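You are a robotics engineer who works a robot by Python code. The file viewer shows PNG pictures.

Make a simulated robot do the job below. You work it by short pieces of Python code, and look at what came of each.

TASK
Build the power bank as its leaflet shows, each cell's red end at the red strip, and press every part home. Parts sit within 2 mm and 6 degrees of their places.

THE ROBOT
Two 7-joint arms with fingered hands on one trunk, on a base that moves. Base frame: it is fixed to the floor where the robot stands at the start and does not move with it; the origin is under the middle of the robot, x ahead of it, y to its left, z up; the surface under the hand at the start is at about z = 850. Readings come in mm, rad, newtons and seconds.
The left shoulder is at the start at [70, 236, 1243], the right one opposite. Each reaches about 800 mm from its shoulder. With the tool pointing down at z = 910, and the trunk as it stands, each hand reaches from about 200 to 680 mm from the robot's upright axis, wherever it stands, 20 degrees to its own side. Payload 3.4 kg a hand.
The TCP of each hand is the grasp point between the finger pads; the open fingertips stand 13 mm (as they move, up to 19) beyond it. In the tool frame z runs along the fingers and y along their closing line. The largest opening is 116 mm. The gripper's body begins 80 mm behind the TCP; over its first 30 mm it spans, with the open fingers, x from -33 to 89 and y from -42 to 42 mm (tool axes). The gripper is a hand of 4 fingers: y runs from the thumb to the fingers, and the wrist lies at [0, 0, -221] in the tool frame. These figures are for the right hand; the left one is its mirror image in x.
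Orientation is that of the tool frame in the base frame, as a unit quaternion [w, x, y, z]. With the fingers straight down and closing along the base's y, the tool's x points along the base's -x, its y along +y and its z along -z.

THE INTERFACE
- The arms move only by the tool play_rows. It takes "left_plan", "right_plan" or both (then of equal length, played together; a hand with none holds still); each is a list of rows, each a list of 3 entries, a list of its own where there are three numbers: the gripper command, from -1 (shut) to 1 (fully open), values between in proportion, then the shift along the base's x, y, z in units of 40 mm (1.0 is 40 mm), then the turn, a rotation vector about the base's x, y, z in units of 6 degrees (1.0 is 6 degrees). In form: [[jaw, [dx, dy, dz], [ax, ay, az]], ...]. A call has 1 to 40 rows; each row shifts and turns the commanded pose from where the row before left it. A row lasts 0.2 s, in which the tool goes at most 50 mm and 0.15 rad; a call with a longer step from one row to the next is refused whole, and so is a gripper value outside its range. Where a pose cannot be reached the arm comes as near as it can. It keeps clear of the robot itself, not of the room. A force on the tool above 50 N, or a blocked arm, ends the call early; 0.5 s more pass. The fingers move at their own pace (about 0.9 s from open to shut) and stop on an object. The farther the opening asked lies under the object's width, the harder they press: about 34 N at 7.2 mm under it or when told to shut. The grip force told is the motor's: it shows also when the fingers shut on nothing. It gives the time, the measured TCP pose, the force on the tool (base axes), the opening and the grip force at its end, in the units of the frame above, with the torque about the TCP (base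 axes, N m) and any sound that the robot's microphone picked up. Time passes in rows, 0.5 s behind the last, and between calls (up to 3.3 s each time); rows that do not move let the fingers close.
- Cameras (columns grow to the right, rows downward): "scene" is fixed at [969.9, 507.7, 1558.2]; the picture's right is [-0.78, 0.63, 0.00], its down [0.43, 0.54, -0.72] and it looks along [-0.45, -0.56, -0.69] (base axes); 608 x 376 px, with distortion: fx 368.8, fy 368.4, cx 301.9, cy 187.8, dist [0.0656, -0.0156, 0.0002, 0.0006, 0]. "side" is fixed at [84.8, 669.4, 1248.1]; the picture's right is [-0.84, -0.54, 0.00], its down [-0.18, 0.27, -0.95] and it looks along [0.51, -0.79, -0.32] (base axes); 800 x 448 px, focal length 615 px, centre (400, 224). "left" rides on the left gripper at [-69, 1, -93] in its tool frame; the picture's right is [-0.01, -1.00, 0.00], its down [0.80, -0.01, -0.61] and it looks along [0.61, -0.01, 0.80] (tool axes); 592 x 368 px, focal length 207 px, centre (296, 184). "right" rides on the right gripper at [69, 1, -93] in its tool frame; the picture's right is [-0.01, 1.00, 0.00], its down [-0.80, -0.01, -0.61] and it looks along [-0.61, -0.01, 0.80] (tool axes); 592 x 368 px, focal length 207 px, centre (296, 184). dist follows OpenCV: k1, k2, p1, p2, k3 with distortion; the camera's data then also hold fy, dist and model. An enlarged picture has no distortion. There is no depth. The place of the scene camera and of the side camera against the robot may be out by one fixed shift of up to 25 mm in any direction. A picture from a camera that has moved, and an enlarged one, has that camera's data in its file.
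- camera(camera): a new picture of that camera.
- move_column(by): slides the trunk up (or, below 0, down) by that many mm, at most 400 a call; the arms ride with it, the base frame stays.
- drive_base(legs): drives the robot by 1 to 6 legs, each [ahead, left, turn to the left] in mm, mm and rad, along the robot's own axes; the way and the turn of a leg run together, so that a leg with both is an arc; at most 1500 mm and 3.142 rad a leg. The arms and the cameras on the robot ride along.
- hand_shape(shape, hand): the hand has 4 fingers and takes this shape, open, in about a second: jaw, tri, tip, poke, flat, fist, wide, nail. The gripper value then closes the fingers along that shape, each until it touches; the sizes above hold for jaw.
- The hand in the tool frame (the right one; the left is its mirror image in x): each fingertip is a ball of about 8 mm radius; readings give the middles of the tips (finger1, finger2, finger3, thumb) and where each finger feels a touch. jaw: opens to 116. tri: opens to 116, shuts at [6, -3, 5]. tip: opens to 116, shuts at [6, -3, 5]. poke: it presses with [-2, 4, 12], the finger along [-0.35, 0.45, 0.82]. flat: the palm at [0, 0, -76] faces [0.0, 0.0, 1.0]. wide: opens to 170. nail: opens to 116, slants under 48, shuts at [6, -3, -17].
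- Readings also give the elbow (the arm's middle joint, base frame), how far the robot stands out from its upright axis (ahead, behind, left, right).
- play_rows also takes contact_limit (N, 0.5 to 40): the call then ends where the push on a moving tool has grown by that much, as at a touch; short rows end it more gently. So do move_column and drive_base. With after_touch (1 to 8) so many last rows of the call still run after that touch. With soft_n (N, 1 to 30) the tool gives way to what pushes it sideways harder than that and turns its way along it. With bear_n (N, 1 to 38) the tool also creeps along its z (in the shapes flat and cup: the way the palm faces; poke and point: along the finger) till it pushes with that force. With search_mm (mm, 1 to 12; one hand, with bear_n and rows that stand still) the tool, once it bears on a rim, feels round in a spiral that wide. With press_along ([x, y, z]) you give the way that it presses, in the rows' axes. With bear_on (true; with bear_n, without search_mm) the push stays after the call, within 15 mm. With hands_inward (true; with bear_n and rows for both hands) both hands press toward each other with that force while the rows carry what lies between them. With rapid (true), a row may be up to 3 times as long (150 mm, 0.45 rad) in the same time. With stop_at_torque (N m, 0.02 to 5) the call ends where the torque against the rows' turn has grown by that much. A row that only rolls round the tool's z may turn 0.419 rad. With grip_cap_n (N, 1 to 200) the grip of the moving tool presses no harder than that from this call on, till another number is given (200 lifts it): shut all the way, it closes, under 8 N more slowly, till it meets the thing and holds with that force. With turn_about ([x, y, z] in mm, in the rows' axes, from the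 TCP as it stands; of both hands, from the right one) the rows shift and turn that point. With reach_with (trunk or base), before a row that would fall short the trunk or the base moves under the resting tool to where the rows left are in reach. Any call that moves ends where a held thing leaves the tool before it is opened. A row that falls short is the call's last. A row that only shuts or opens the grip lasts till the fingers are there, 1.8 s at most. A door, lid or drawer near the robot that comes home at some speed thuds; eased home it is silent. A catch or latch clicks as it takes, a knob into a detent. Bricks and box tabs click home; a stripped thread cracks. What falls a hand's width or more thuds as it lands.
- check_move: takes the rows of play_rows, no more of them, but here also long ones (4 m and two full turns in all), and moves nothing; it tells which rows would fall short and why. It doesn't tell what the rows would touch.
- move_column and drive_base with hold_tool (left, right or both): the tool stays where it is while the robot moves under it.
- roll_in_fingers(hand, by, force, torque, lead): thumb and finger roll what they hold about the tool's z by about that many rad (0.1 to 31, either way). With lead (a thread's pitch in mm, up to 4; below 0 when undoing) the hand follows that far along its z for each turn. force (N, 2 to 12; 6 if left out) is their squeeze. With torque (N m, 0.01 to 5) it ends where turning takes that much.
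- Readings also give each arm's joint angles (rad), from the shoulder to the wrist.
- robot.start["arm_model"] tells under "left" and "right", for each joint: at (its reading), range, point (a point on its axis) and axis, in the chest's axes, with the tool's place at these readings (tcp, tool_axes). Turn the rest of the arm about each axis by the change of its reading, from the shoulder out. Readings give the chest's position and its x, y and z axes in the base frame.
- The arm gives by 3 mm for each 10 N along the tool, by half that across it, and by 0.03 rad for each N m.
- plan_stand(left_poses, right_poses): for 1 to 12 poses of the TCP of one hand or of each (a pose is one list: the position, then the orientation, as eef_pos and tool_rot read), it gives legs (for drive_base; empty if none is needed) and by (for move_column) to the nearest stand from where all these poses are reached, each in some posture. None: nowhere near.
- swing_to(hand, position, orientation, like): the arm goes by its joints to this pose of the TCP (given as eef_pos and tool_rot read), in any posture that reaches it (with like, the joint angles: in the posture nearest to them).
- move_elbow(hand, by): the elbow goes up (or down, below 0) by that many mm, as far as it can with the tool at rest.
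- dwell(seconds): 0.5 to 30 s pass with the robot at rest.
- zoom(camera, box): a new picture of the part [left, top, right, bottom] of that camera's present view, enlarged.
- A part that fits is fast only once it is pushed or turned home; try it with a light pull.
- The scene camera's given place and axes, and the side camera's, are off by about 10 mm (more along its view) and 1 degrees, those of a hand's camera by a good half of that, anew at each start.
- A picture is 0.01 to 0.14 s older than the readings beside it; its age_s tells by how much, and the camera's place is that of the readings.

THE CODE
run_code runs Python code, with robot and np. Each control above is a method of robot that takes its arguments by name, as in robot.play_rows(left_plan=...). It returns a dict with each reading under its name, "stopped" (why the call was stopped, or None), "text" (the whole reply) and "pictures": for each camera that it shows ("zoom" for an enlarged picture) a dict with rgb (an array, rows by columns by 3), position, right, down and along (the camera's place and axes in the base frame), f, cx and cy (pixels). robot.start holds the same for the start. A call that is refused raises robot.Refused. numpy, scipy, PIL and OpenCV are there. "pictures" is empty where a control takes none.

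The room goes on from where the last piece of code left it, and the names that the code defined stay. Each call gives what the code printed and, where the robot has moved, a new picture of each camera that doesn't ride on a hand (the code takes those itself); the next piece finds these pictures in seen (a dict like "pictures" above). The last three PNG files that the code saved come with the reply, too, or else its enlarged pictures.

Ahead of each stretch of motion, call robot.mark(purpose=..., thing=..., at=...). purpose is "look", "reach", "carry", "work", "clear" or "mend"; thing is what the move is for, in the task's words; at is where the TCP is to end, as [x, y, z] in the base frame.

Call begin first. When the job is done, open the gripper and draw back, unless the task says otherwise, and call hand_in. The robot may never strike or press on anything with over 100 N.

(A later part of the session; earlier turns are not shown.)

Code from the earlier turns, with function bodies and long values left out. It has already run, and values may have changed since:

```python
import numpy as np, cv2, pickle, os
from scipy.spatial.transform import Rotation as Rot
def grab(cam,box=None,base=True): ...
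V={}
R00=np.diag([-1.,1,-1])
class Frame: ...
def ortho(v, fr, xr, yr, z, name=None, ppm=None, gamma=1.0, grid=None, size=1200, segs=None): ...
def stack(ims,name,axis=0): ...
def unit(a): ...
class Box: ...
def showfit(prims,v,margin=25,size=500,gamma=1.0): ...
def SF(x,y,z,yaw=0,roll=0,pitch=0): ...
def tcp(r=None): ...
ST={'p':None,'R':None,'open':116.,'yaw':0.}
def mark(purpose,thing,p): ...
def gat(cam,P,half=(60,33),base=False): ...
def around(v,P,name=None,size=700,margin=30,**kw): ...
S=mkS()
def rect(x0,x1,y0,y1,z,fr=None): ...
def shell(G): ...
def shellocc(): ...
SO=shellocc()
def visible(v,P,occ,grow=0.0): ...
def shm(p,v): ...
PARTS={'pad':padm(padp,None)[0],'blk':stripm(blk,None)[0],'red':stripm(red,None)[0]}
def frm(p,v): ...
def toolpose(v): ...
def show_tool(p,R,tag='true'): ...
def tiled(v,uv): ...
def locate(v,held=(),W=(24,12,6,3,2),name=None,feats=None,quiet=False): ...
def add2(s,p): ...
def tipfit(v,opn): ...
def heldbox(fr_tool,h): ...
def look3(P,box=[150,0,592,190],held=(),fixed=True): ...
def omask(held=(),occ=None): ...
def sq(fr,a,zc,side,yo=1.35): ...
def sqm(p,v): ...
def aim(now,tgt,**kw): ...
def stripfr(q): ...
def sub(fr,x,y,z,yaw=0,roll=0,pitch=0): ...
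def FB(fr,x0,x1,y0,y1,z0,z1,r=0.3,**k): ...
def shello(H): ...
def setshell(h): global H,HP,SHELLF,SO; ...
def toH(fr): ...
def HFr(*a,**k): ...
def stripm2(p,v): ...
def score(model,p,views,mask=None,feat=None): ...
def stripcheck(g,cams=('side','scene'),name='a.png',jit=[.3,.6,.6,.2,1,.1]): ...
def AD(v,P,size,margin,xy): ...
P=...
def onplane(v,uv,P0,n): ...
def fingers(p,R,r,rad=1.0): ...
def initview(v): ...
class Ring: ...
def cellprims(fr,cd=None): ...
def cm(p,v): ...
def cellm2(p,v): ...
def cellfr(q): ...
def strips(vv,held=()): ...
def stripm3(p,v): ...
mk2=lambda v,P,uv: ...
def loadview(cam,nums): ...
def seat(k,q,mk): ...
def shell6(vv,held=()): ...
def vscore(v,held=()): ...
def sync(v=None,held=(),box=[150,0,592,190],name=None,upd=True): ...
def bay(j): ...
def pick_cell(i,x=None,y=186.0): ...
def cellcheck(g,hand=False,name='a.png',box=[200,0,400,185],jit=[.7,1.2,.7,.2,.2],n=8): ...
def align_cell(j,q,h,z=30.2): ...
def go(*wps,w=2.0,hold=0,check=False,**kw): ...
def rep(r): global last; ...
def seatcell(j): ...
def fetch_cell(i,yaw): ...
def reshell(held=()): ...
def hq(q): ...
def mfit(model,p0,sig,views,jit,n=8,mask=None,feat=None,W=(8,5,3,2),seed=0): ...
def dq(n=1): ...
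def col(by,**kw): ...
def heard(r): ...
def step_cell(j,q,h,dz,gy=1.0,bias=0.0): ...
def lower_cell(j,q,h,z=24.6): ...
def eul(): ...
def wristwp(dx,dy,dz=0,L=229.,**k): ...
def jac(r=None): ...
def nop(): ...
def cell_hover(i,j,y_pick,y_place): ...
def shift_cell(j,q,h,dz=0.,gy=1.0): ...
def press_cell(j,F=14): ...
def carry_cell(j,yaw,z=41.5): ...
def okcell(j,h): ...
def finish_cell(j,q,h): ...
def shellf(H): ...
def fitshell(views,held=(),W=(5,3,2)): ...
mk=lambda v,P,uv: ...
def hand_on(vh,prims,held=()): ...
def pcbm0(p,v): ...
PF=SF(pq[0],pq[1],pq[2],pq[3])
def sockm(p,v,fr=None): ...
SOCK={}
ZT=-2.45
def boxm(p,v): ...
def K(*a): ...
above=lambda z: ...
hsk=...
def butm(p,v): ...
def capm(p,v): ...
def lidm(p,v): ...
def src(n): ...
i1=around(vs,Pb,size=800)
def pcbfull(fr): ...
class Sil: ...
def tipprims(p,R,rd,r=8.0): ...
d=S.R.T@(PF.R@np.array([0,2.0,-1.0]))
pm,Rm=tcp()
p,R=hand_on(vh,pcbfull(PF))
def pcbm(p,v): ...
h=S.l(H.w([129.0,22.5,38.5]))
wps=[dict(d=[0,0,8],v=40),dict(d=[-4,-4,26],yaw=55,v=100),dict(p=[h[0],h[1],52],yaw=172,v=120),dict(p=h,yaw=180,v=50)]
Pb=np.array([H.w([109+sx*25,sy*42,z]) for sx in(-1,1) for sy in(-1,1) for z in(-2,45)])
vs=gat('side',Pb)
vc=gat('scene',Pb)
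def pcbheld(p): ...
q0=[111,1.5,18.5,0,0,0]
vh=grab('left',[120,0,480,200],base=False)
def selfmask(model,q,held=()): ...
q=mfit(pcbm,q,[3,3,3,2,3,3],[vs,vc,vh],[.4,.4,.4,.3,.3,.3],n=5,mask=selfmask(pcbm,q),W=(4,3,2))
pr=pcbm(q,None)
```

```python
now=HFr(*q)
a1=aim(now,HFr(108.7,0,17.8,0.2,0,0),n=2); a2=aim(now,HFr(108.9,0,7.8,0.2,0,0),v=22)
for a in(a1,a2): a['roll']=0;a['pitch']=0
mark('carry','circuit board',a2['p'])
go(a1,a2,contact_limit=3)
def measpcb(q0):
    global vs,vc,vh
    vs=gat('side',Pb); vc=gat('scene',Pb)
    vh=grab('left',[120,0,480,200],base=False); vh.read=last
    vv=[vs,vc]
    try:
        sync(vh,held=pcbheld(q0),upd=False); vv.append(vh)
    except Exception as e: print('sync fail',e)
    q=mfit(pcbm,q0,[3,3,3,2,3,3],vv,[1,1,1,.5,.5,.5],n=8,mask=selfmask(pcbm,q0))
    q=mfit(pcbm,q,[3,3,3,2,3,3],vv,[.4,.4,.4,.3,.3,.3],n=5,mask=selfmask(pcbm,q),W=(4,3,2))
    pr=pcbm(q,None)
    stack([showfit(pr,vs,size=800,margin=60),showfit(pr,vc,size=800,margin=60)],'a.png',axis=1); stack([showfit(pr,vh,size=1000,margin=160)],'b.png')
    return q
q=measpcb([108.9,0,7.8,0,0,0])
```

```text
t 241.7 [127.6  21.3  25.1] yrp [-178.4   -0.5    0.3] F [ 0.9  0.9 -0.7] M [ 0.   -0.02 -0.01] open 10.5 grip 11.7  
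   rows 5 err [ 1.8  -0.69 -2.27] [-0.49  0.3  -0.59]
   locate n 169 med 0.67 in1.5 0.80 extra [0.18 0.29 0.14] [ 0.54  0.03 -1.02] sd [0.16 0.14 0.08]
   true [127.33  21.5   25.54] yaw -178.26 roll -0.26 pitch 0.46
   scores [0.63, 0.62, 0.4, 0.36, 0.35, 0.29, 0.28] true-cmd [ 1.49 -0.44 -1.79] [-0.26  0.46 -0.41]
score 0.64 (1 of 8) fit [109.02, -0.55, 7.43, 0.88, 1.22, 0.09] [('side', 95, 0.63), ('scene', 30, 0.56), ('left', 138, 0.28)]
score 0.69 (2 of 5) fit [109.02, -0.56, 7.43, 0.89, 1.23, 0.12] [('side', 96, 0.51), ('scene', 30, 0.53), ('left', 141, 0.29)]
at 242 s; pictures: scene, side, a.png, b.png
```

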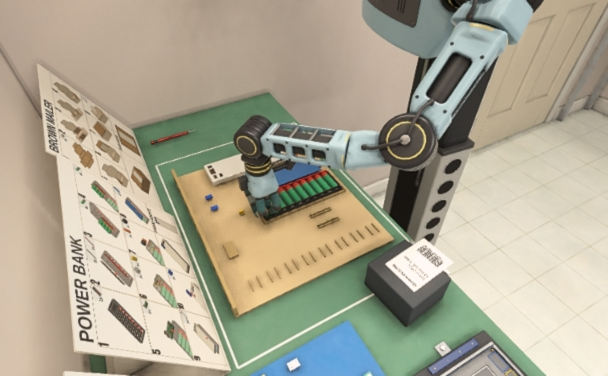

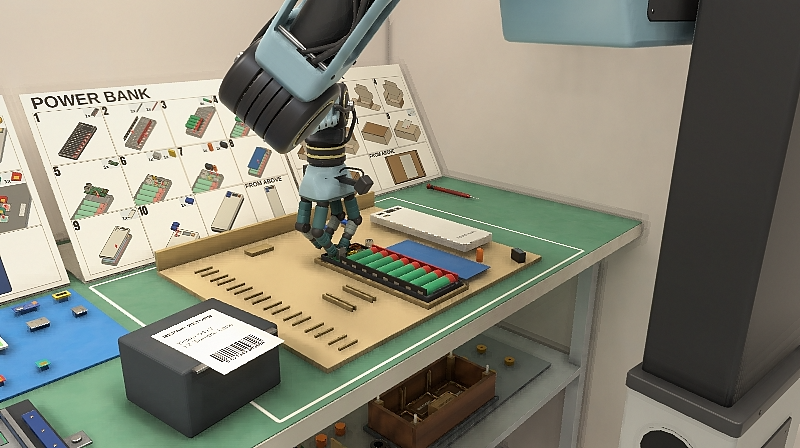

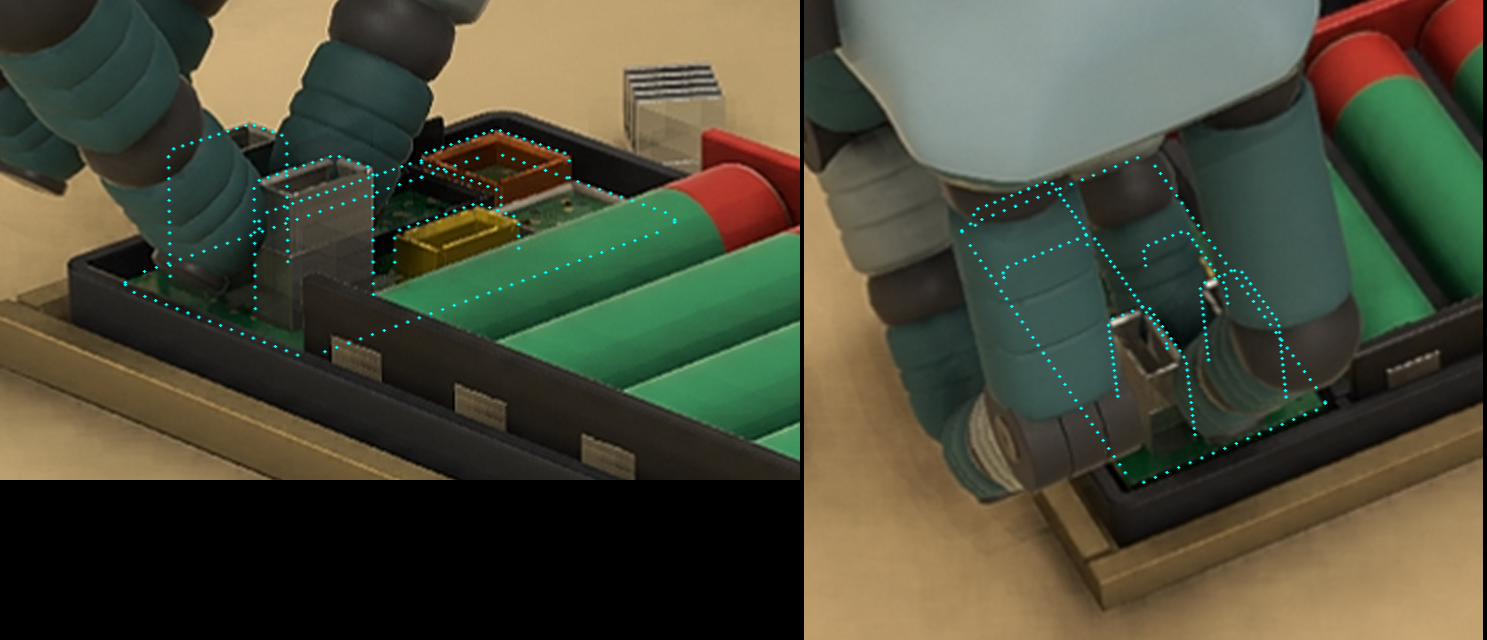

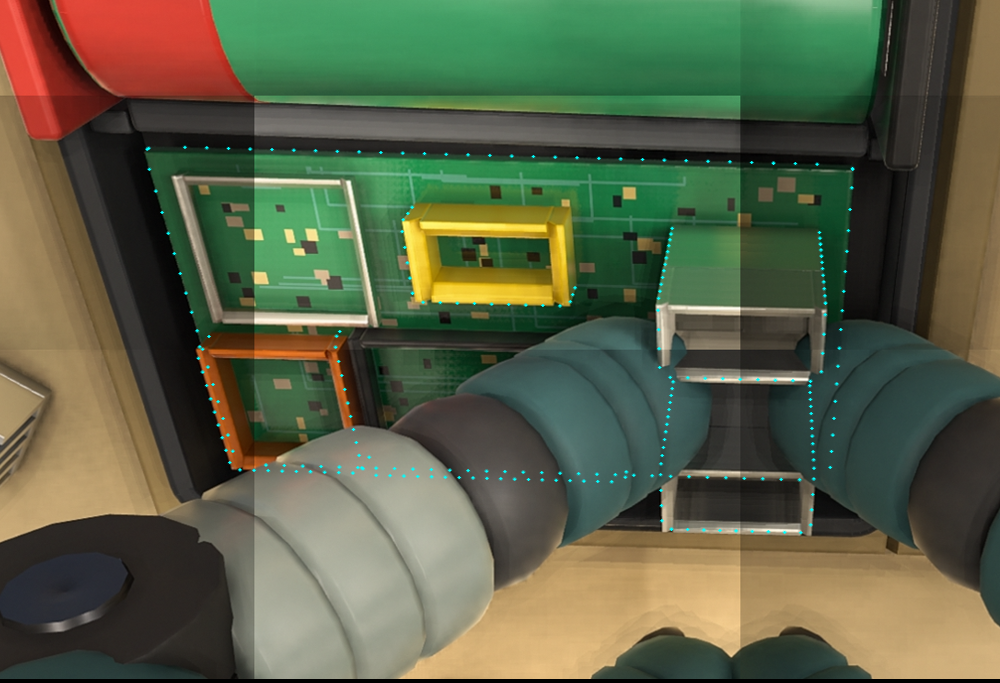

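```python
mark('work','circuit board',S.l(ST['p'])+[0.2,0.5,-3])
r=go(dict(d=[0.2,0.5,-2.0],n=1),dict(d=[0,0,-7.0],n=4),contact_limit=14); print(heard(r),last['left_fingertips'],last.get('left_touch'))
q=measpcb([109.2,0,4.8,0,0,0])
```

```text
t 243.3 [127.2  21.7  21.3] yrp [-178.4   -0.6    0.3] F [-0.   2.   7.4] M [ 0.03  0.15 -0.02] open 11.5 grip 11.8  ['heard: snap']
   rows 7 err [ 1.12 -0.76  2.93] [-0.6   0.28 -0.59]
['heard: snap'] [[-18.8, 8.7, 2.9], [19.3, 5.8, 2.4], [19.3, -6.1, 1.6], [-17.6, -11.6, 3.4]] [[-19.3, 5.9, 3.4], None, None, [-17.8, -9.5, 4.6]]
   locate n 164 med 0.67 in1.5 0.83 extra [0.25 0.17 0.11] [-0.13  0.04 -0.22] sd [0.12 0.11 0.05]
   true [127.27  22.1   21.16] yaw -178.33 roll -0.47 pitch 0.58
   scores [0.64, 0.64, 0.43, 0.37, 0.31, 0.25, 0.22] true-cmd [ 1.23 -0.35  2.84] [-0.47  0.58 -0.48]
score 0.61 (2 of 8) fit [108.64, -0.01, 5.5, 0.13, 0.28, -0.03] [('side', 88, 0.49), ('scene', 19, 0.6), ('left', 139, 0.76)]
score 0.64 (2 of 5) fit [108.65, -0.01, 5.48, 0.14, 0.25, -0.23] [('side', 88, 0.48), ('scene', 19, 0.74), ('left', 138, 0.82)]
at 243 s; pictures: scene, side, a.png, b.png
```

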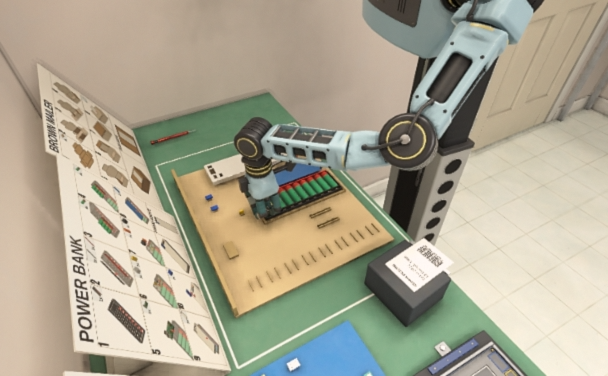

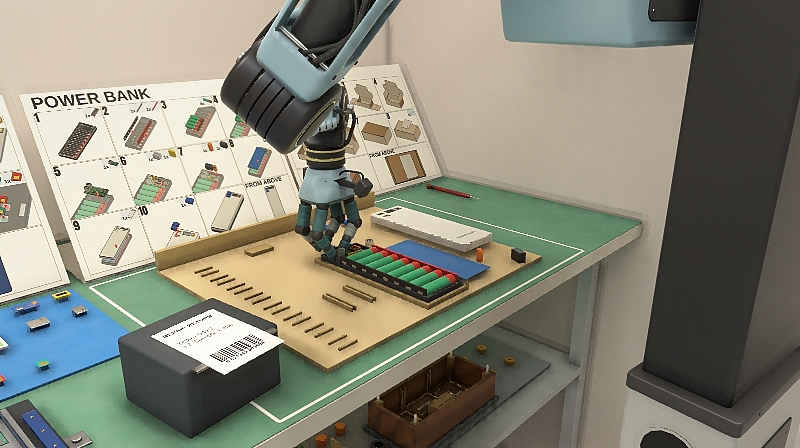

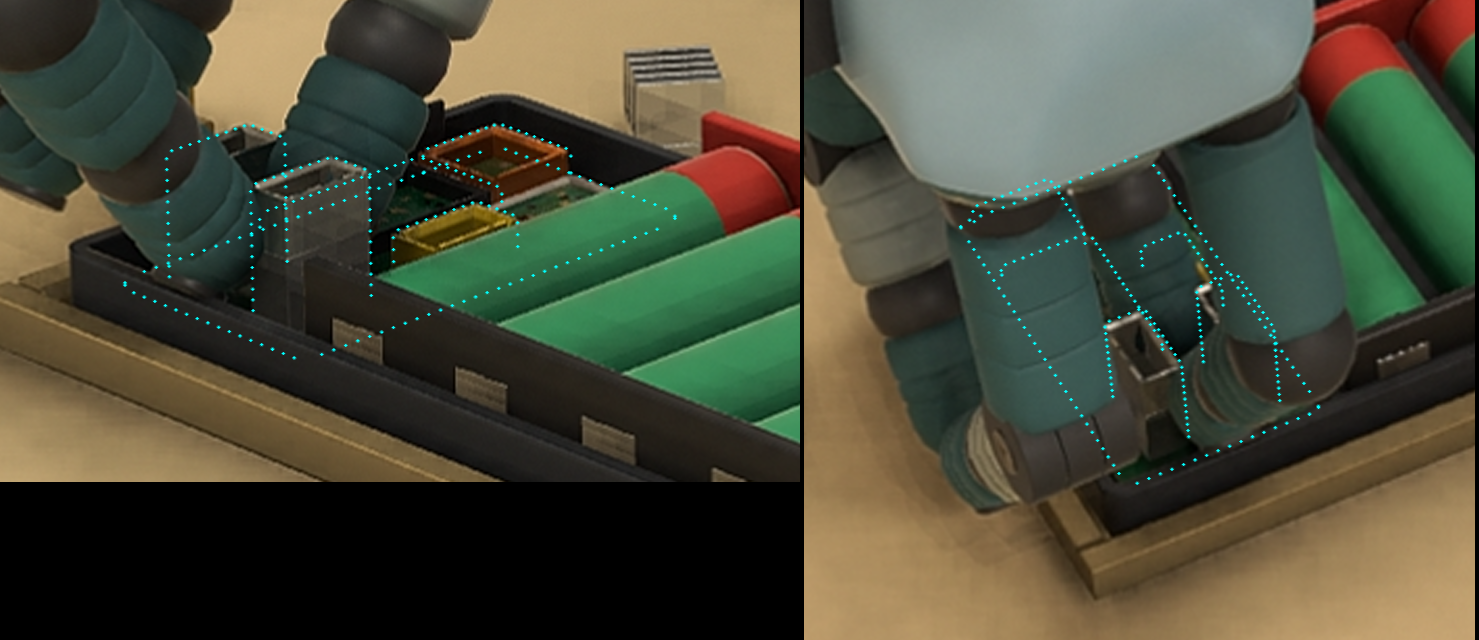

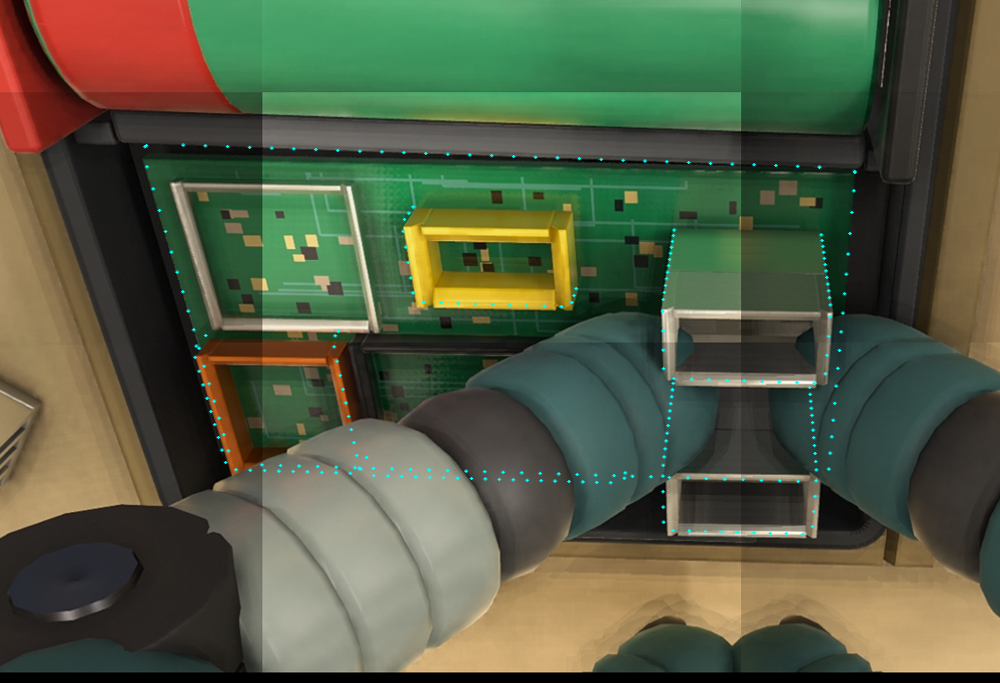

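```python
pt,Rt=toolpose(vh); print(S.l(pt))
TF=Frame(pt,Rt) if True else None
P=np.array([pt+Rt@np.array([x,y,z]) for x in(-32,32) for y in(-50,50) for z in(-45,18)])
v1=gat('side',P); v2=gat('scene',P)
pr=tipprims(pt,Rt,last)
i1=around(v1,P,size=1300,margin=0,gamma=0.7); stack([i1],'a.png')
stack([showfit(pr,v1,size=1200,margin=40,gamma=0.7)],'b.png')
v3=grab('left',[200,130,400,290],base=False); v3.read=last; v3.extra=vh.extra.copy()
stack([showfit(pr,v3,size=1200,margin=60,gamma=0.7)],'c.png')
print([ (np.round(S.l(o.fr.o),1),o.h) for o in SO if isinstance(o,Box)])
```

```text
[127.27  22.1   21.16]
Traceback (most recent call last):
  File "code131", line 2, in <module>
    TF=Frame(pt,Rt) if True else None
       ~~~~~^^^^^^^
ValueError: Expected `angles` parameter to have shape (N, 1), got (3, 3).
at 243 s; pictures: none, as the robot has not moved
```

```python
P=np.array([pt+Rt@np.array([x,y,z]) for x in(-32,32) for y in(-50,50) for z in(-45,18)])
v1=gat('side',P); v2=gat('scene',P)
pr=tipprims(pt,Rt,last)
i1=around(v1,P,size=1300,margin=0,gamma=0.7); stack([i1],'a.png')
stack([showfit(pr,v1,size=1200,margin=40,gamma=0.7)],'b.png')
v3=grab('left',[200,130,400,290],base=False); v3.read=last; v3.extra=vh.extra.copy()
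stack([showfit(pr,v3,size=1200,margin=60,gamma=0.7)],'c.png')
for o in SO:
    if isinstance(o,Box): print(np.round(S.l(o.fr.o),1),vars(o).get('h'))
```

```text
[-88.8  -0.4   4.5] [ 1.5  32.9   4.45]
[-66.6  -0.4   4.5] [ 1.5  32.9   4.45]
[-44.4  -0.4   4.5] [ 1.5  32.9   4.45]
[-22.2  -0.4   4.5] [ 1.5  32.9   4.45]
[-0.  -0.4  4.5] [ 1.5  32.9   4.45]
[22.2 -0.4  4.5] [ 1.5  32.9   4.45]
[44.4 -0.5  4.5] [ 1.5  32.9   4.45]
[66.6 -0.5  4.5] [ 1.5  32.9   4.45]
[88.8 -0.5  4.5] [ 1.5  32.9   4.45]
[18.2 37.6  4.2] [113.05   1.25   6.25]
[ 18.2 -38.5   4.2] [113.05   1.25   6.25]
[-93.6  -0.4   4.2] [ 1.25 39.    6.25]
[130.   -0.5   4.2] [ 1.25 39.    6.25]
[-91.5  -0.4   7. ] [ 0.85 25.5   7.  ]
[127.8  -0.5   7. ] [ 0.8 25.5  7. ]
at 243 s; pictures: a.png, b.png, c.png
```

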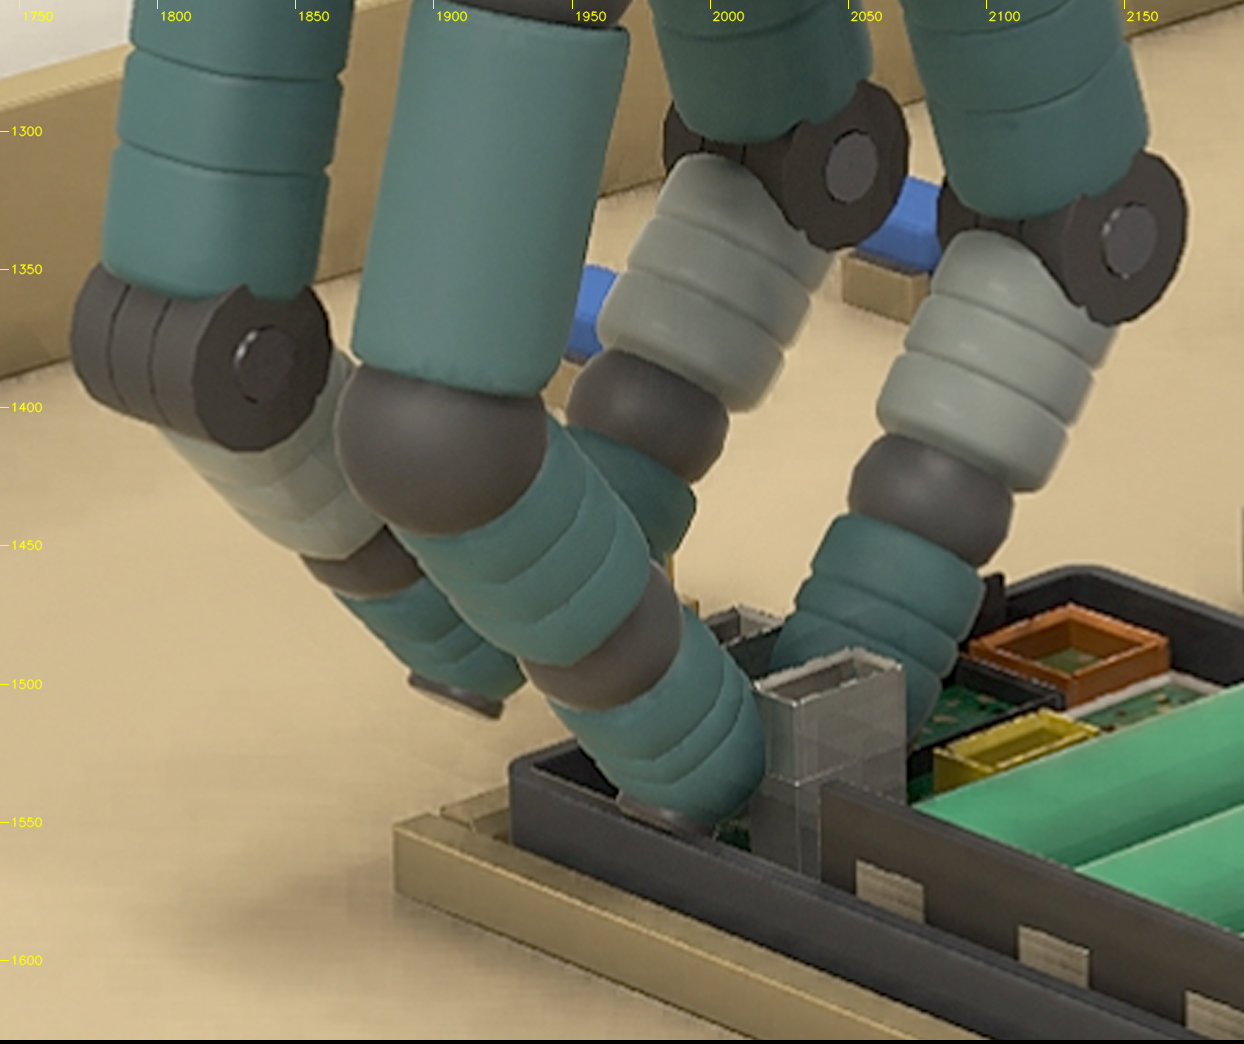

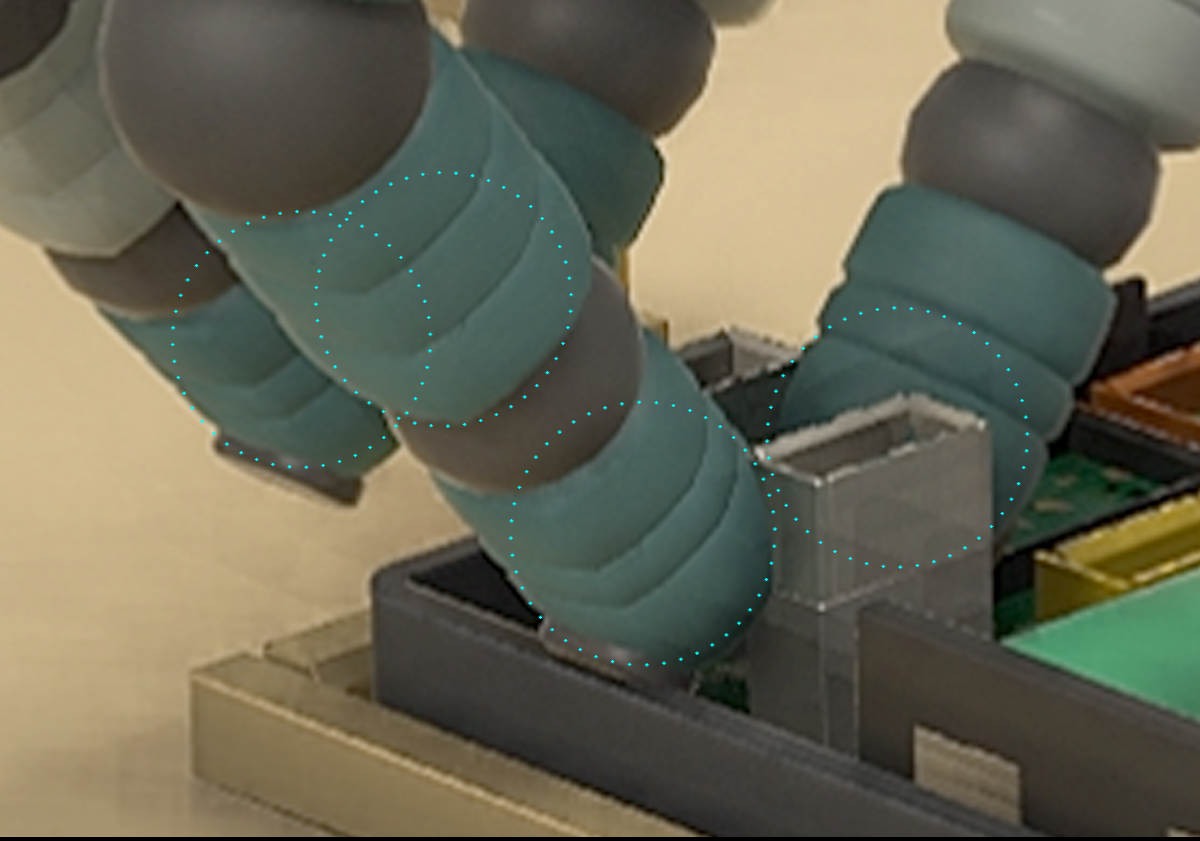

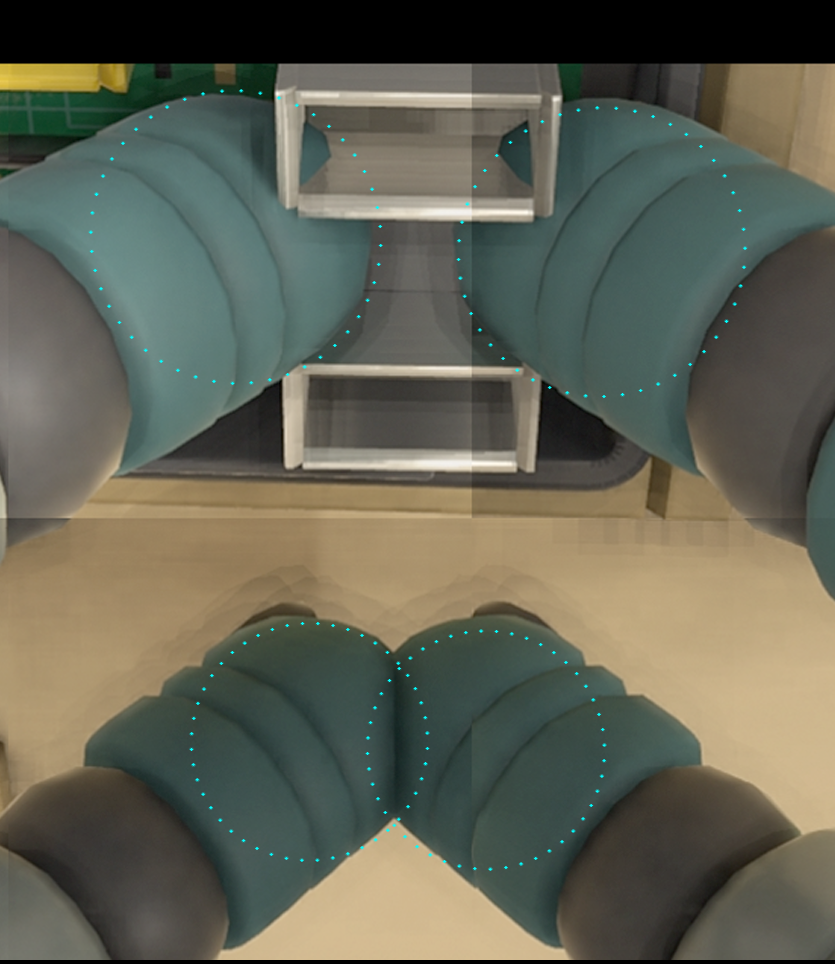

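```python
print(hsk,ZT)
Ph=np.array([S.w([124.6+sx*11,-65.6+sy*11,z]) for sx in(-1,1) for sy in(-1,1) for z in(-3,10)])
v1=gat('side',Ph); v2=gat('scene',Ph); v3=gat('left',Ph); v3.extra=vh.extra.copy()
vv=[v1,v2,v3]
ims=[showfit(boxm(hsk,None),v,size=520,margin=18) for v in vv]; stack(ims,'a.png',axis=1)
ims=[]
for k,v in V.items():
    try:
        uv=v.proj(Ph)
        if tiled(v,uv).all(): ims.append(showfit(boxm(hsk,None),v,size=420,margin=12)); print(k)
    except Exception as e: print(k,e)
stack(ims[:4],'b.png',axis=1)
if len(ims)>4: stack(ims[4:],'c.png',axis=1)
```

```text
[124.63 -65.63 -36.43  12.84  12.19  10.59] -2.45
side0
scene0
right0
left0
right0b
scene0b
left1
right1
left2
side2
scene2
side4
at 243 s; pictures: a.png, b.png
```

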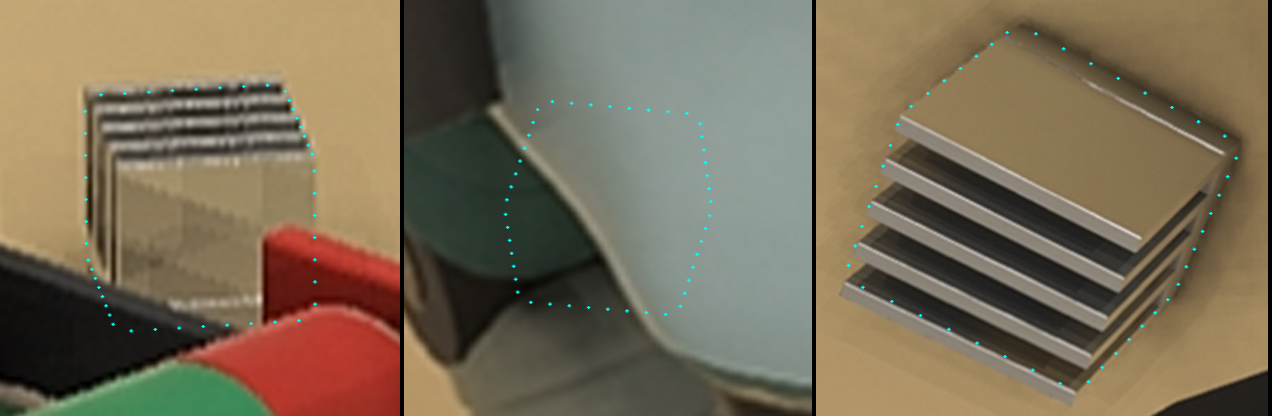

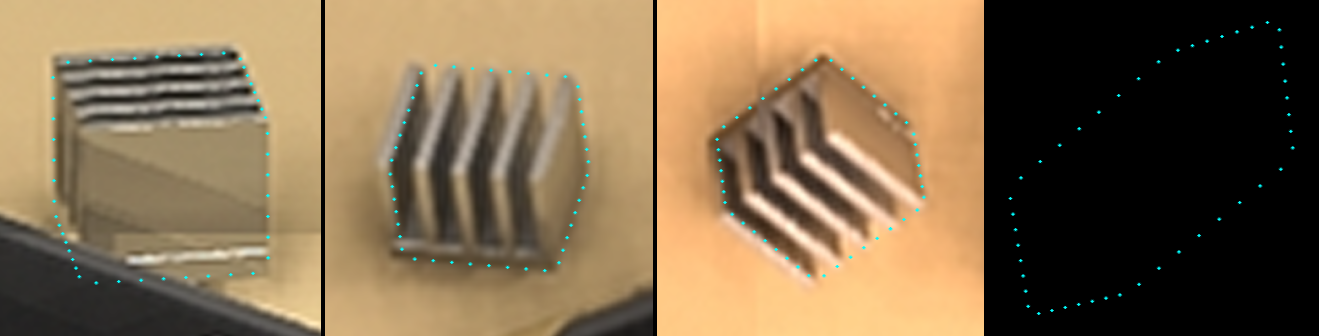

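```python
def hsprims(fr,L=14.,Wd=12.,Hh=11.,hb=2.,t=1.2,pit=3.1):
    out=[Box(sub(fr,0,0,hb/2),[L/2,Wd/2,hb/2],0.25,step=1.5)]
    for i in range(5): out.append(Box(sub(fr,(i-2)*pit,0,Hh/2+0.5),[t/2,Wd/2,Hh/2-0.5],0.15,step=1.5))
    return out
def hsm0(p,v): return hsprims(SF(p[0],p[1],ZT,p[2]),*p[3:9])
def selfmask2(model,q,held=()):
    m=omask(held)
    def f(v,P,uv): return m(v,P,uv)&visible(v,P,model(q,v),-0.2)
    return f
def selfonly(model,q):
    def f(v,P,uv): return visible(v,P,SO+list(PARTS.values()) if v is v1 else SO)&tiled(v,uv)&visible(v,P,model(q,v),-0.2)
    return f
q0=[125.0,-65.9,-36.4,14,12,10.9,2,1.1,3.1]
vv=[v1,v3,V['scene0'],V['right0']]
for it in range(2):
    q0=mfit(hsm0,q0,[1,1,2,.7,.7,.7,.5,.3,.2],vv,[.3,.3,.5,.2,.2,.2,.1,.1,.05],n=8,mask=selfonly(hsm0,q0),W=(5,3,2))
stack([showfit(hsm0(q0,None),v,size=420,margin=14) for v in vv],'a.png',axis=1); hs0=np.array(q0)
```

```text
score 0.70 (5 of 8) fit [125.06, -66.15, -35.9, 14.05, 11.76, 10.64, 4.34, 1.19, 3.18] [('side', 102, 0.27), ('left', 126, 0.28), ('scene', 160, 0.41), ('right', 145, 0.54)]
score 0.70 (5 of 8) fit [125.04, -66.13, -35.89, 14.0, 11.75, 10.65, 5.64, 1.22, 3.18] [('side', 101, 0.27), ('left', 130, 0.3), ('scene', 149, 0.27), ('right', 141, 0.51)]
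at 243 s; pictures: a.png
```

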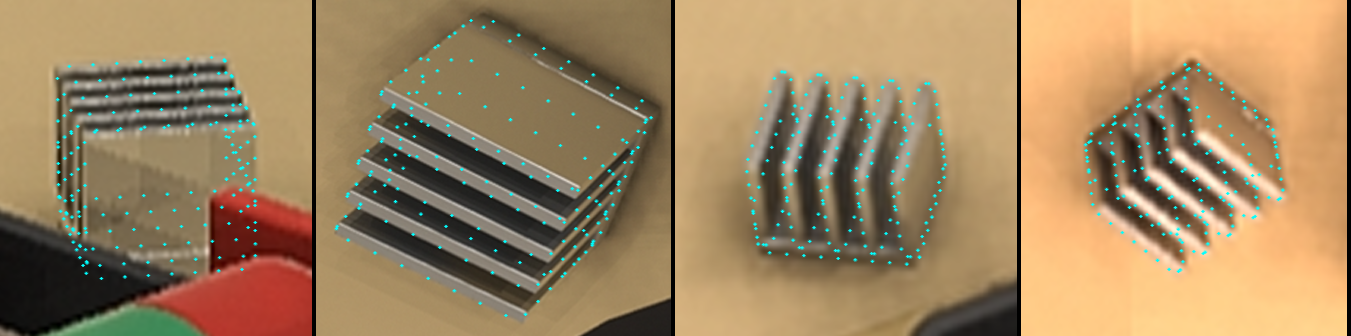

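```python
def ringprims(fr,cx,cy,ix,iy,t,h,z0=0,step=1.5):
    return [FB(fr,cx-ix-t,cx-ix,cy-iy-t,cy+iy+t,z0,h,0.2,step=step),FB(fr,cx+ix,cx+ix+t,cy-iy-t,cy+iy+t,z0,h,0.2,step=step),
            FB(fr,cx-ix,cx+ix,cy-iy-t,cy-iy,z0,h,0.2,step=step),FB(fr,cx-ix,cx+ix,cy+iy,cy+iy+t,z0,h,0.2,step=step)]
qb=mfit(pcbm,[109.25,0,5,0,0,0],[1,1,1,1,.3,.3],[vs,vc,vh],[.4,.4,.4,.2,0,0],n=10,mask=selfmask(pcbm,[109.25,0,5,0,0,0]),W=(4,3,2))
PB=HFr(*qb)
stack([ortho(vh,PB,(-20,20),(-36,36),1.0,ppm=16,grid=2),ortho(vh,PB,(-20,20),(-36,36),5.0,ppm=16,grid=2)],'a.png',axis=1)
stack([showfit(pcbm(qb,None),vh,size=1200,margin=30)],'b.png')
```

```text
score 0.64 (1 of 10) fit [108.65, -0.01, 5.49, 0.13, 0.25, -0.3] [('side', 88, 0.48), ('scene', 19, 0.75), ('left', 140, 0.81)]
at 243 s; pictures: a.png, b.png
```

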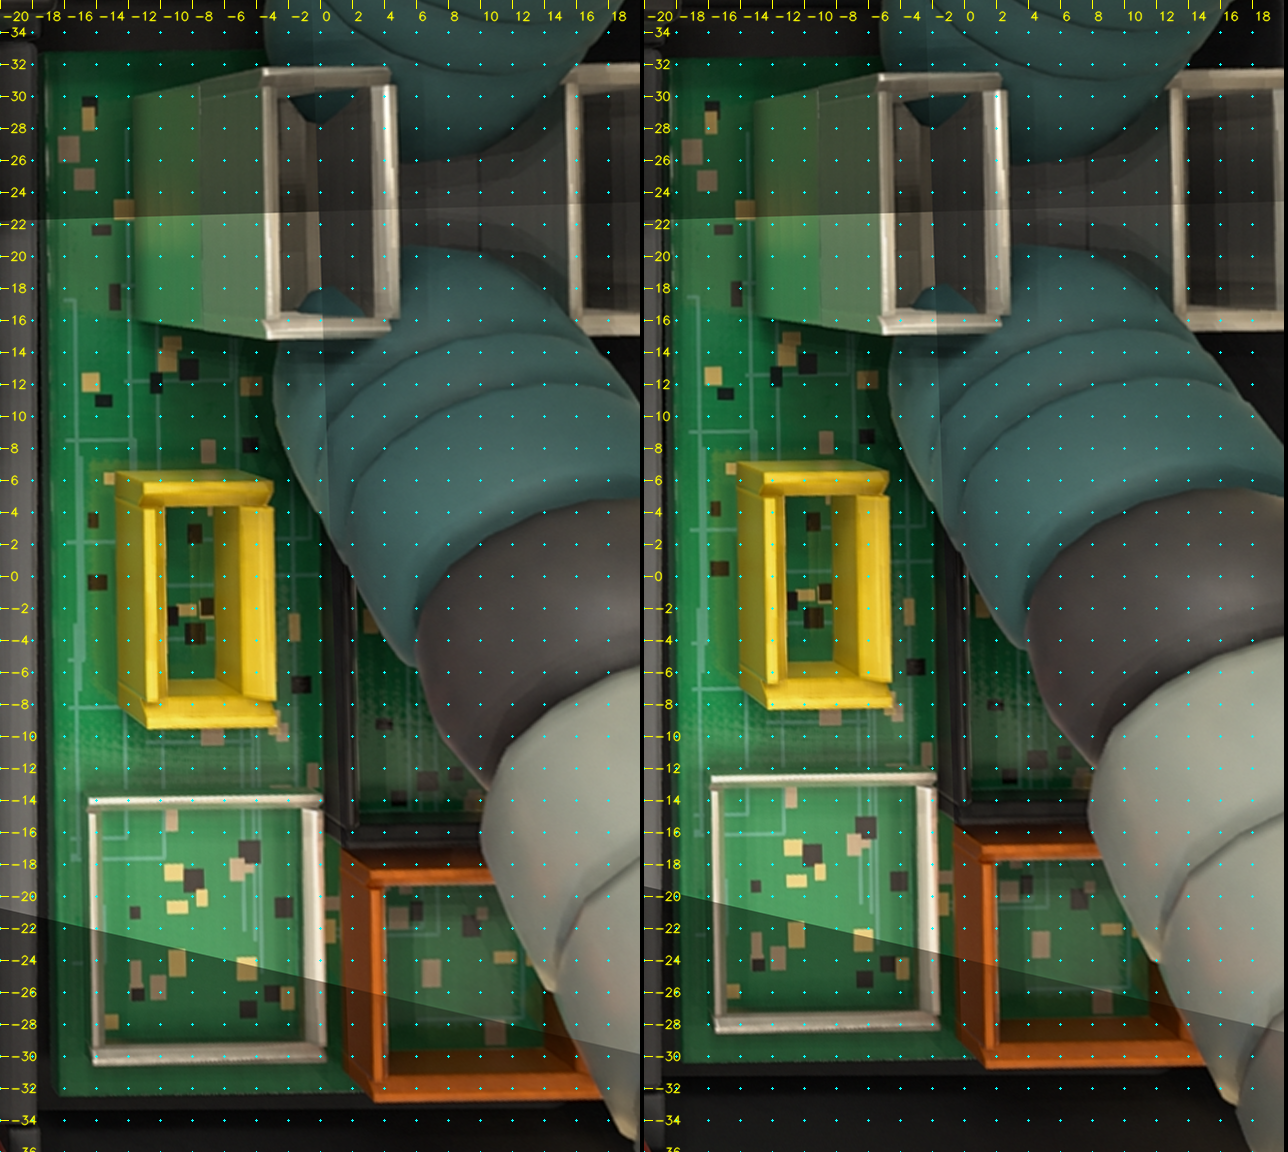

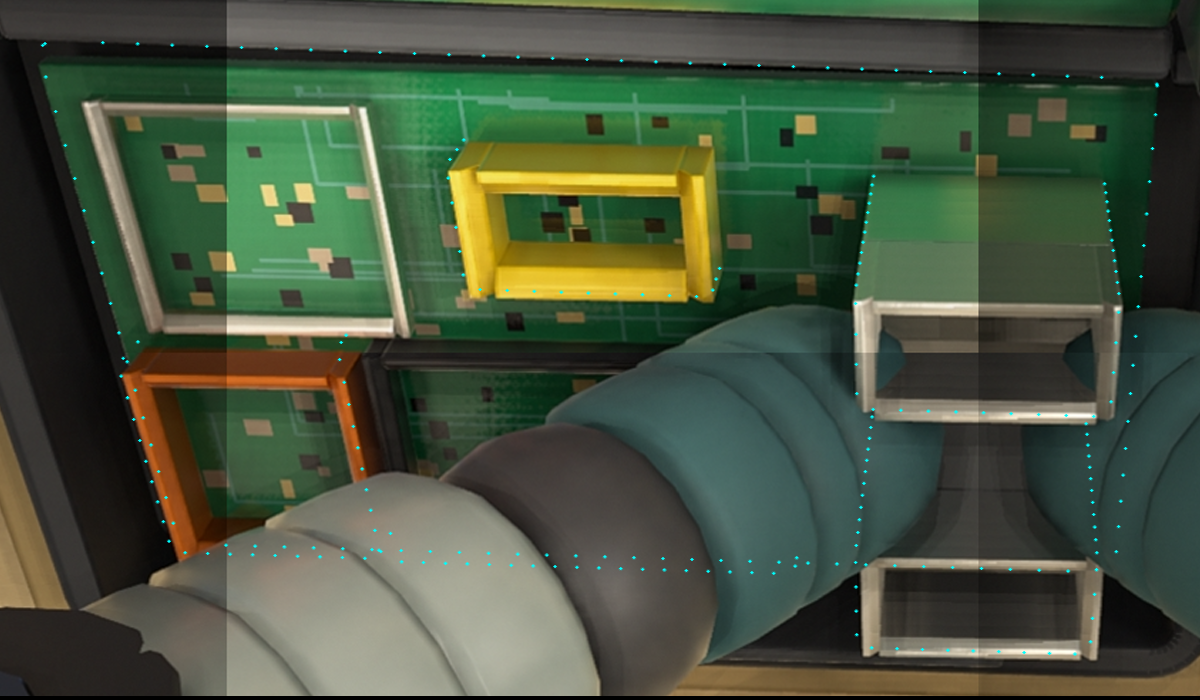

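```python
print({k:type(v).__name__ for k,v in PARTS.items()}); print(vars(PARTS['c7']).keys(), vars(PARTS['red']).keys())
def sdf(o,P):
    L=o.fr.l(P)
    if isinstance(o,Box):
        d=np.abs(L)-np.array(o.h); return np.linalg.norm(np.maximum(d,0),axis=1)+np.minimum(d.max(1),0)
    vv_=vars(o); Rr=vv_.get('Rr',vv_.get('R')); hl=vv_['hl']
    d=np.c_[np.hypot(L[:,0],L[:,1])-Rr,np.abs(L[:,2])-hl]; return np.linalg.norm(np.maximum(d,0),axis=1)+np.minimum(d.max(1),0)
def tipz(y): return np.interp(y,[6,11,17.3,30,66],[2,3,3.7,4.6,5])
def tipy(op): return np.interp(op,[0,10.5,23,116],[6,10.5,17.3,66.3])
def handsph(yA,yB):
    C=[];Rr=[];N=[]
    for x,y,nm in((-18.6,yA,'A'),(18.9,yB,'B')):
        for sy in(1,-1):
            t=np.array([x,sy*y,tipz(y)]); b=np.array([x,sy*28,-77.]); d=t-b; L=np.linalg.norm(d); a=(42.5**2-51**2+L*L)/(2*L); h=np.sqrt(max(42.5**2-a*a,0)); n=np.array([0,sy,0.]); n=unit(n-d*(n@d)/L**2); k=b+d*a/L+n*h
            tag=nm+('+' if sy>0 else '-')
            for s in np.linspace(0,1,13): C.append(t+s*(k-t)); Rr.append(np.interp(s,[0,.25,.5,.8,1],[8,9,10,10,13])); N.append(tag+('tip' if s==0 else 'link'))
            for s in(0.3,0.6,1): C.append(k+s*(b-k)); Rr.append(13); N.append(tag+'prox')
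            for dx in(-5,0,5):
                for dy in(0,3,6): C.append(t+[dx,sy*dy,8.7-0.3*dy]); Rr.append(0.7); N.append(tag+'nail')
    for c,r in(([0,0,-105],45),([-69,0,-100],22),([69,0,-100],22)): C.append(np.array(c,float)); Rr.append(r); N.append('body')
    return np.array(C),np.array(Rr),N
def Rtool(yaw,roll=0,pitch=0): return S.R@Rot.from_euler('zxy',[yaw,roll,pitch],degrees=True).as_matrix()@R00
def clear(p,R,yA,yB,obs,top=4):
    C,Rr,N=handsph(yA,yB); P=p+C@R.T; out=[]
    for k,o in obs.items():
        d=sdf(o,P)-Rr; i=d.argmin(); out.append((round(float(d[i]),1),k,N[i]))
    return sorted(out)[:top]
def lean(yaw,th,ph=0):
    """tool rotation: yaw, then lean th about the tool's y (pair B up for th>0), ph about tool x"""
    return Rtool(yaw)@Rot.from_euler('yx',[th,ph],degrees=True).as_matrix()
def gripTCP(c,R,yA,pair='A'): return c-R@np.array([-18.6 if pair=='A' else 18.9,0,tipz(yA)])
def wp(p,R,near=None,**kw):
    e=Rot.from_matrix(S.R.T@R@R00.T).as_euler('zxy',degrees=True); near=ST['yaw'] if near is None else near
    return dict(p=S.l(p),yaw=e[0]+360*round((near-e[0])/360),roll=e[1],pitch=e[2],**kw)
def obstacles(PBfr):
    O={'so%d'%i:o for i,o in enumerate(SO)}; O.update(PARTS)
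    for k,o in zip(('pcb','usb1','usb2','yel','dsock','org'),pcbfull(PBfr)): O[k]=o
    O['rail-']=FB(S,-102,138.5,-46.5,-40,-2.45,4); O['rail+']=FB(S,-102,138.5,40,46.5,-2.45,4); O['railx']=FB(S,132,138.5,-46.5,46.5,-2.45,4)
    O['tray']=FB(S,-200,300,-300,300,-20,-2.45)
    return O
PB=HFr(109.25,0,4.8,0,0,0); O=obstacles(PB)
print('check now',clear(pt,Rt,10.5,6,O,6))
c=S.w([hs0[0],hs0[1],9.25])
for th in(0,10,15,20):
    R=lean(54.1,th); print(th,'B z rel A',(R@np.array([37.5,0,0]))[2].round(1),'pick',clear(gripTCP(c,R,14),R,16,16,O))
    R=lean(180,th); print('     place',clear(gripTCP(H.w([101.25,-22,4.8+10.7+1+3.3]),R,14),R,14,6,O))
```

```text
{'pad': 'Box', 'c6': 'Cyl', 'c7': 'Cyl', 'red': 'Box', 'blk': 'Box', 'c0': 'Cyl', 'c1': 'Cyl', 'c2': 'Cyl', 'c3': 'Cyl', 'c4': 'Cyl', 'c5': 'Cyl'}
dict_keys(['fr', 'Rr', 'hl', 'r', 'ends']) dict_keys(['fr', 'h', 'r', 'skip', 'crease', 'step'])
check now [(-3.7, 'usb1', 'A-tip'), (-2.0, 'usb2', 'A-tip'), (0.2, 'so9', 'A-nail'), (1.1, 'yel', 'A+nail'), (1.7, 'dsock', 'A+nail'), (4.1, 'pcb', 'A-nail')]
0 B z rel A 0.0 pick [(-2.7, 'pad', 'B+tip'), (2.0, 'rail-', 'A+nail'), (2.1, 'tray', 'A+nail'), (6.4, 'so10', 'A+link')]
     place [(0.3, 'so10', 'A+nail'), (0.5, 'yel', 'A-nail'), (2.4, 'so12', 'B-nail'), (3.9, 'dsock', 'A-nail')]
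10 B z rel A 6.5 pick [(1.3, 'tray', 'A+nail'), (2.1, 'pad', 'B+nail'), (3.0, 'rail-', 'A+nail'), (5.3, 'so10', 'A+link')]
     place [(-0.3, 'yel', 'A-nail'), (0.1, 'so10', 'A+nail'), (4.0, 'dsock', 'A-nail'), (4.9, 'pcb', 'A-nail')]
15 B z rel A 9.7 pick [(1.1, 'tray', 'A+nail'), (3.4, 'rail-', 'A+link'), (4.6, 'so10', 'A+link'), (5.1, 'pad', 'B+nail')]
     place [(-0.5, 'yel', 'A-nail'), (-0.2, 'so10', 'A+nail'), (4.4, 'dsock', 'A-nail'), (4.6, 'pcb', 'A-nail')]
20 B z rel A 12.8 pick [(0.9, 'tray', 'A+nail'), (3.1, 'rail-', 'A+link'), (3.9, 'so10', 'A+link'), (7.8, 'pad', 'B+nail')]
     place [(-0.7, 'yel', 'A-nail'), (-0.4, 'so10', 'A+nail'), (4.4, 'pcb', 'A-nail'), (4.5, 'red', 'A+link')]
at 243 s; pictures: none, as the robot has not moved
```

```python
TH=11
Rp=lean(54.1,TH); cg=S.w([hs0[0],hs0[1],9.6]); pg=gripTCP(cg,Rp,14)
mark('clear','circuit board',S.l(ST['p'])+[0,0,26])
r=go(dict(d=[0,-0.3,3.2],n=1),dict(d=[0,0,1.2],open=11,n=1),dict(d=[0,0,1.5],open=14,n=1),dict(d=[0,0,4],open=17,n=1),dict(d=[0,0,16],open=20,v=60)); print(heard(r))
mark('reach','heat sink',S.l(pg)+[0,0,15])
w1=wp(pg+[0,0,27],lean(62,TH),near=60,v=120,open=21); w2=wp(pg+[0,0,15],Rp,near=54,v=50,open=21)
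r=go(w1,w2); print(heard(r))
def tipsph(rd=None,p=None,R=None):
    pm,Rm=tcp()
    return tipprims(pm if p is None else p,Rm if R is None else R,rd or last)
Ph=np.array([S.w([125+sx*20,-66+sy*20,z]) for sx in(-1,1) for sy in(-1,1) for z in(-3,35)])
vs=gat('side',np.r_[Ph,Pb]); vc=gat('scene',np.r_[Ph,Pb]); 
hs0[6]=2.0
vh=gat('left',Ph); p,R=hand_on(vh,hsm0(hs0,None)); print('tips mid',S.l(p+R@np.array([-18.4,0,3.6])))
pr=tipsph()+hsm0(hs0,None)
stack([showfit(pr,vs,size=700),showfit(pr,vc,size=700)],'a.png',axis=1); stack([showfit(hsm0(hs0,None),vh,size=700,margin=100)],'b.png')
```

```text
t 245.3 [126.9  22.   41.6] yrp [-178.4   -0.6    0.2] F [-0.4 -0.5  1. ] M [0.01 0.01 0.01] open 20.0 grip 0.1  
   rows 7 err [ 0.88 -0.19 -2.67] [-0.59  0.17 -0.59]
[]
t 249.4 [114.6 -81.5  30.3] yrp [53.2 -8.3  6.6] F [ 0.7  0.3 -0.5] M [ 0.01  0.01 -0.02] open 19.2 grip 0.1  
   rows 18 err [-0.13 -1.13 -1.16] [ 0.51  0.08 -0.4 ]
[]
   locate n 182 med 0.55 in1.5 0.84 extra [-0.07  0.08 -0.01] [-0.98 -0.98 -0.84] sd [0.12 0.13 0.2 ]
   true [115.03 -80.87  29.38] yaw 53.44 roll -8.49 pitch 6.58
   scores [0.64, 0.64, 0.48, 0.35, 0.29] true-cmd [ 0.33 -0.47 -2.04]
tips mid [125.27 -66.79  22.42]
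at 249 s; pictures: scene, side, a.png, b.png
```

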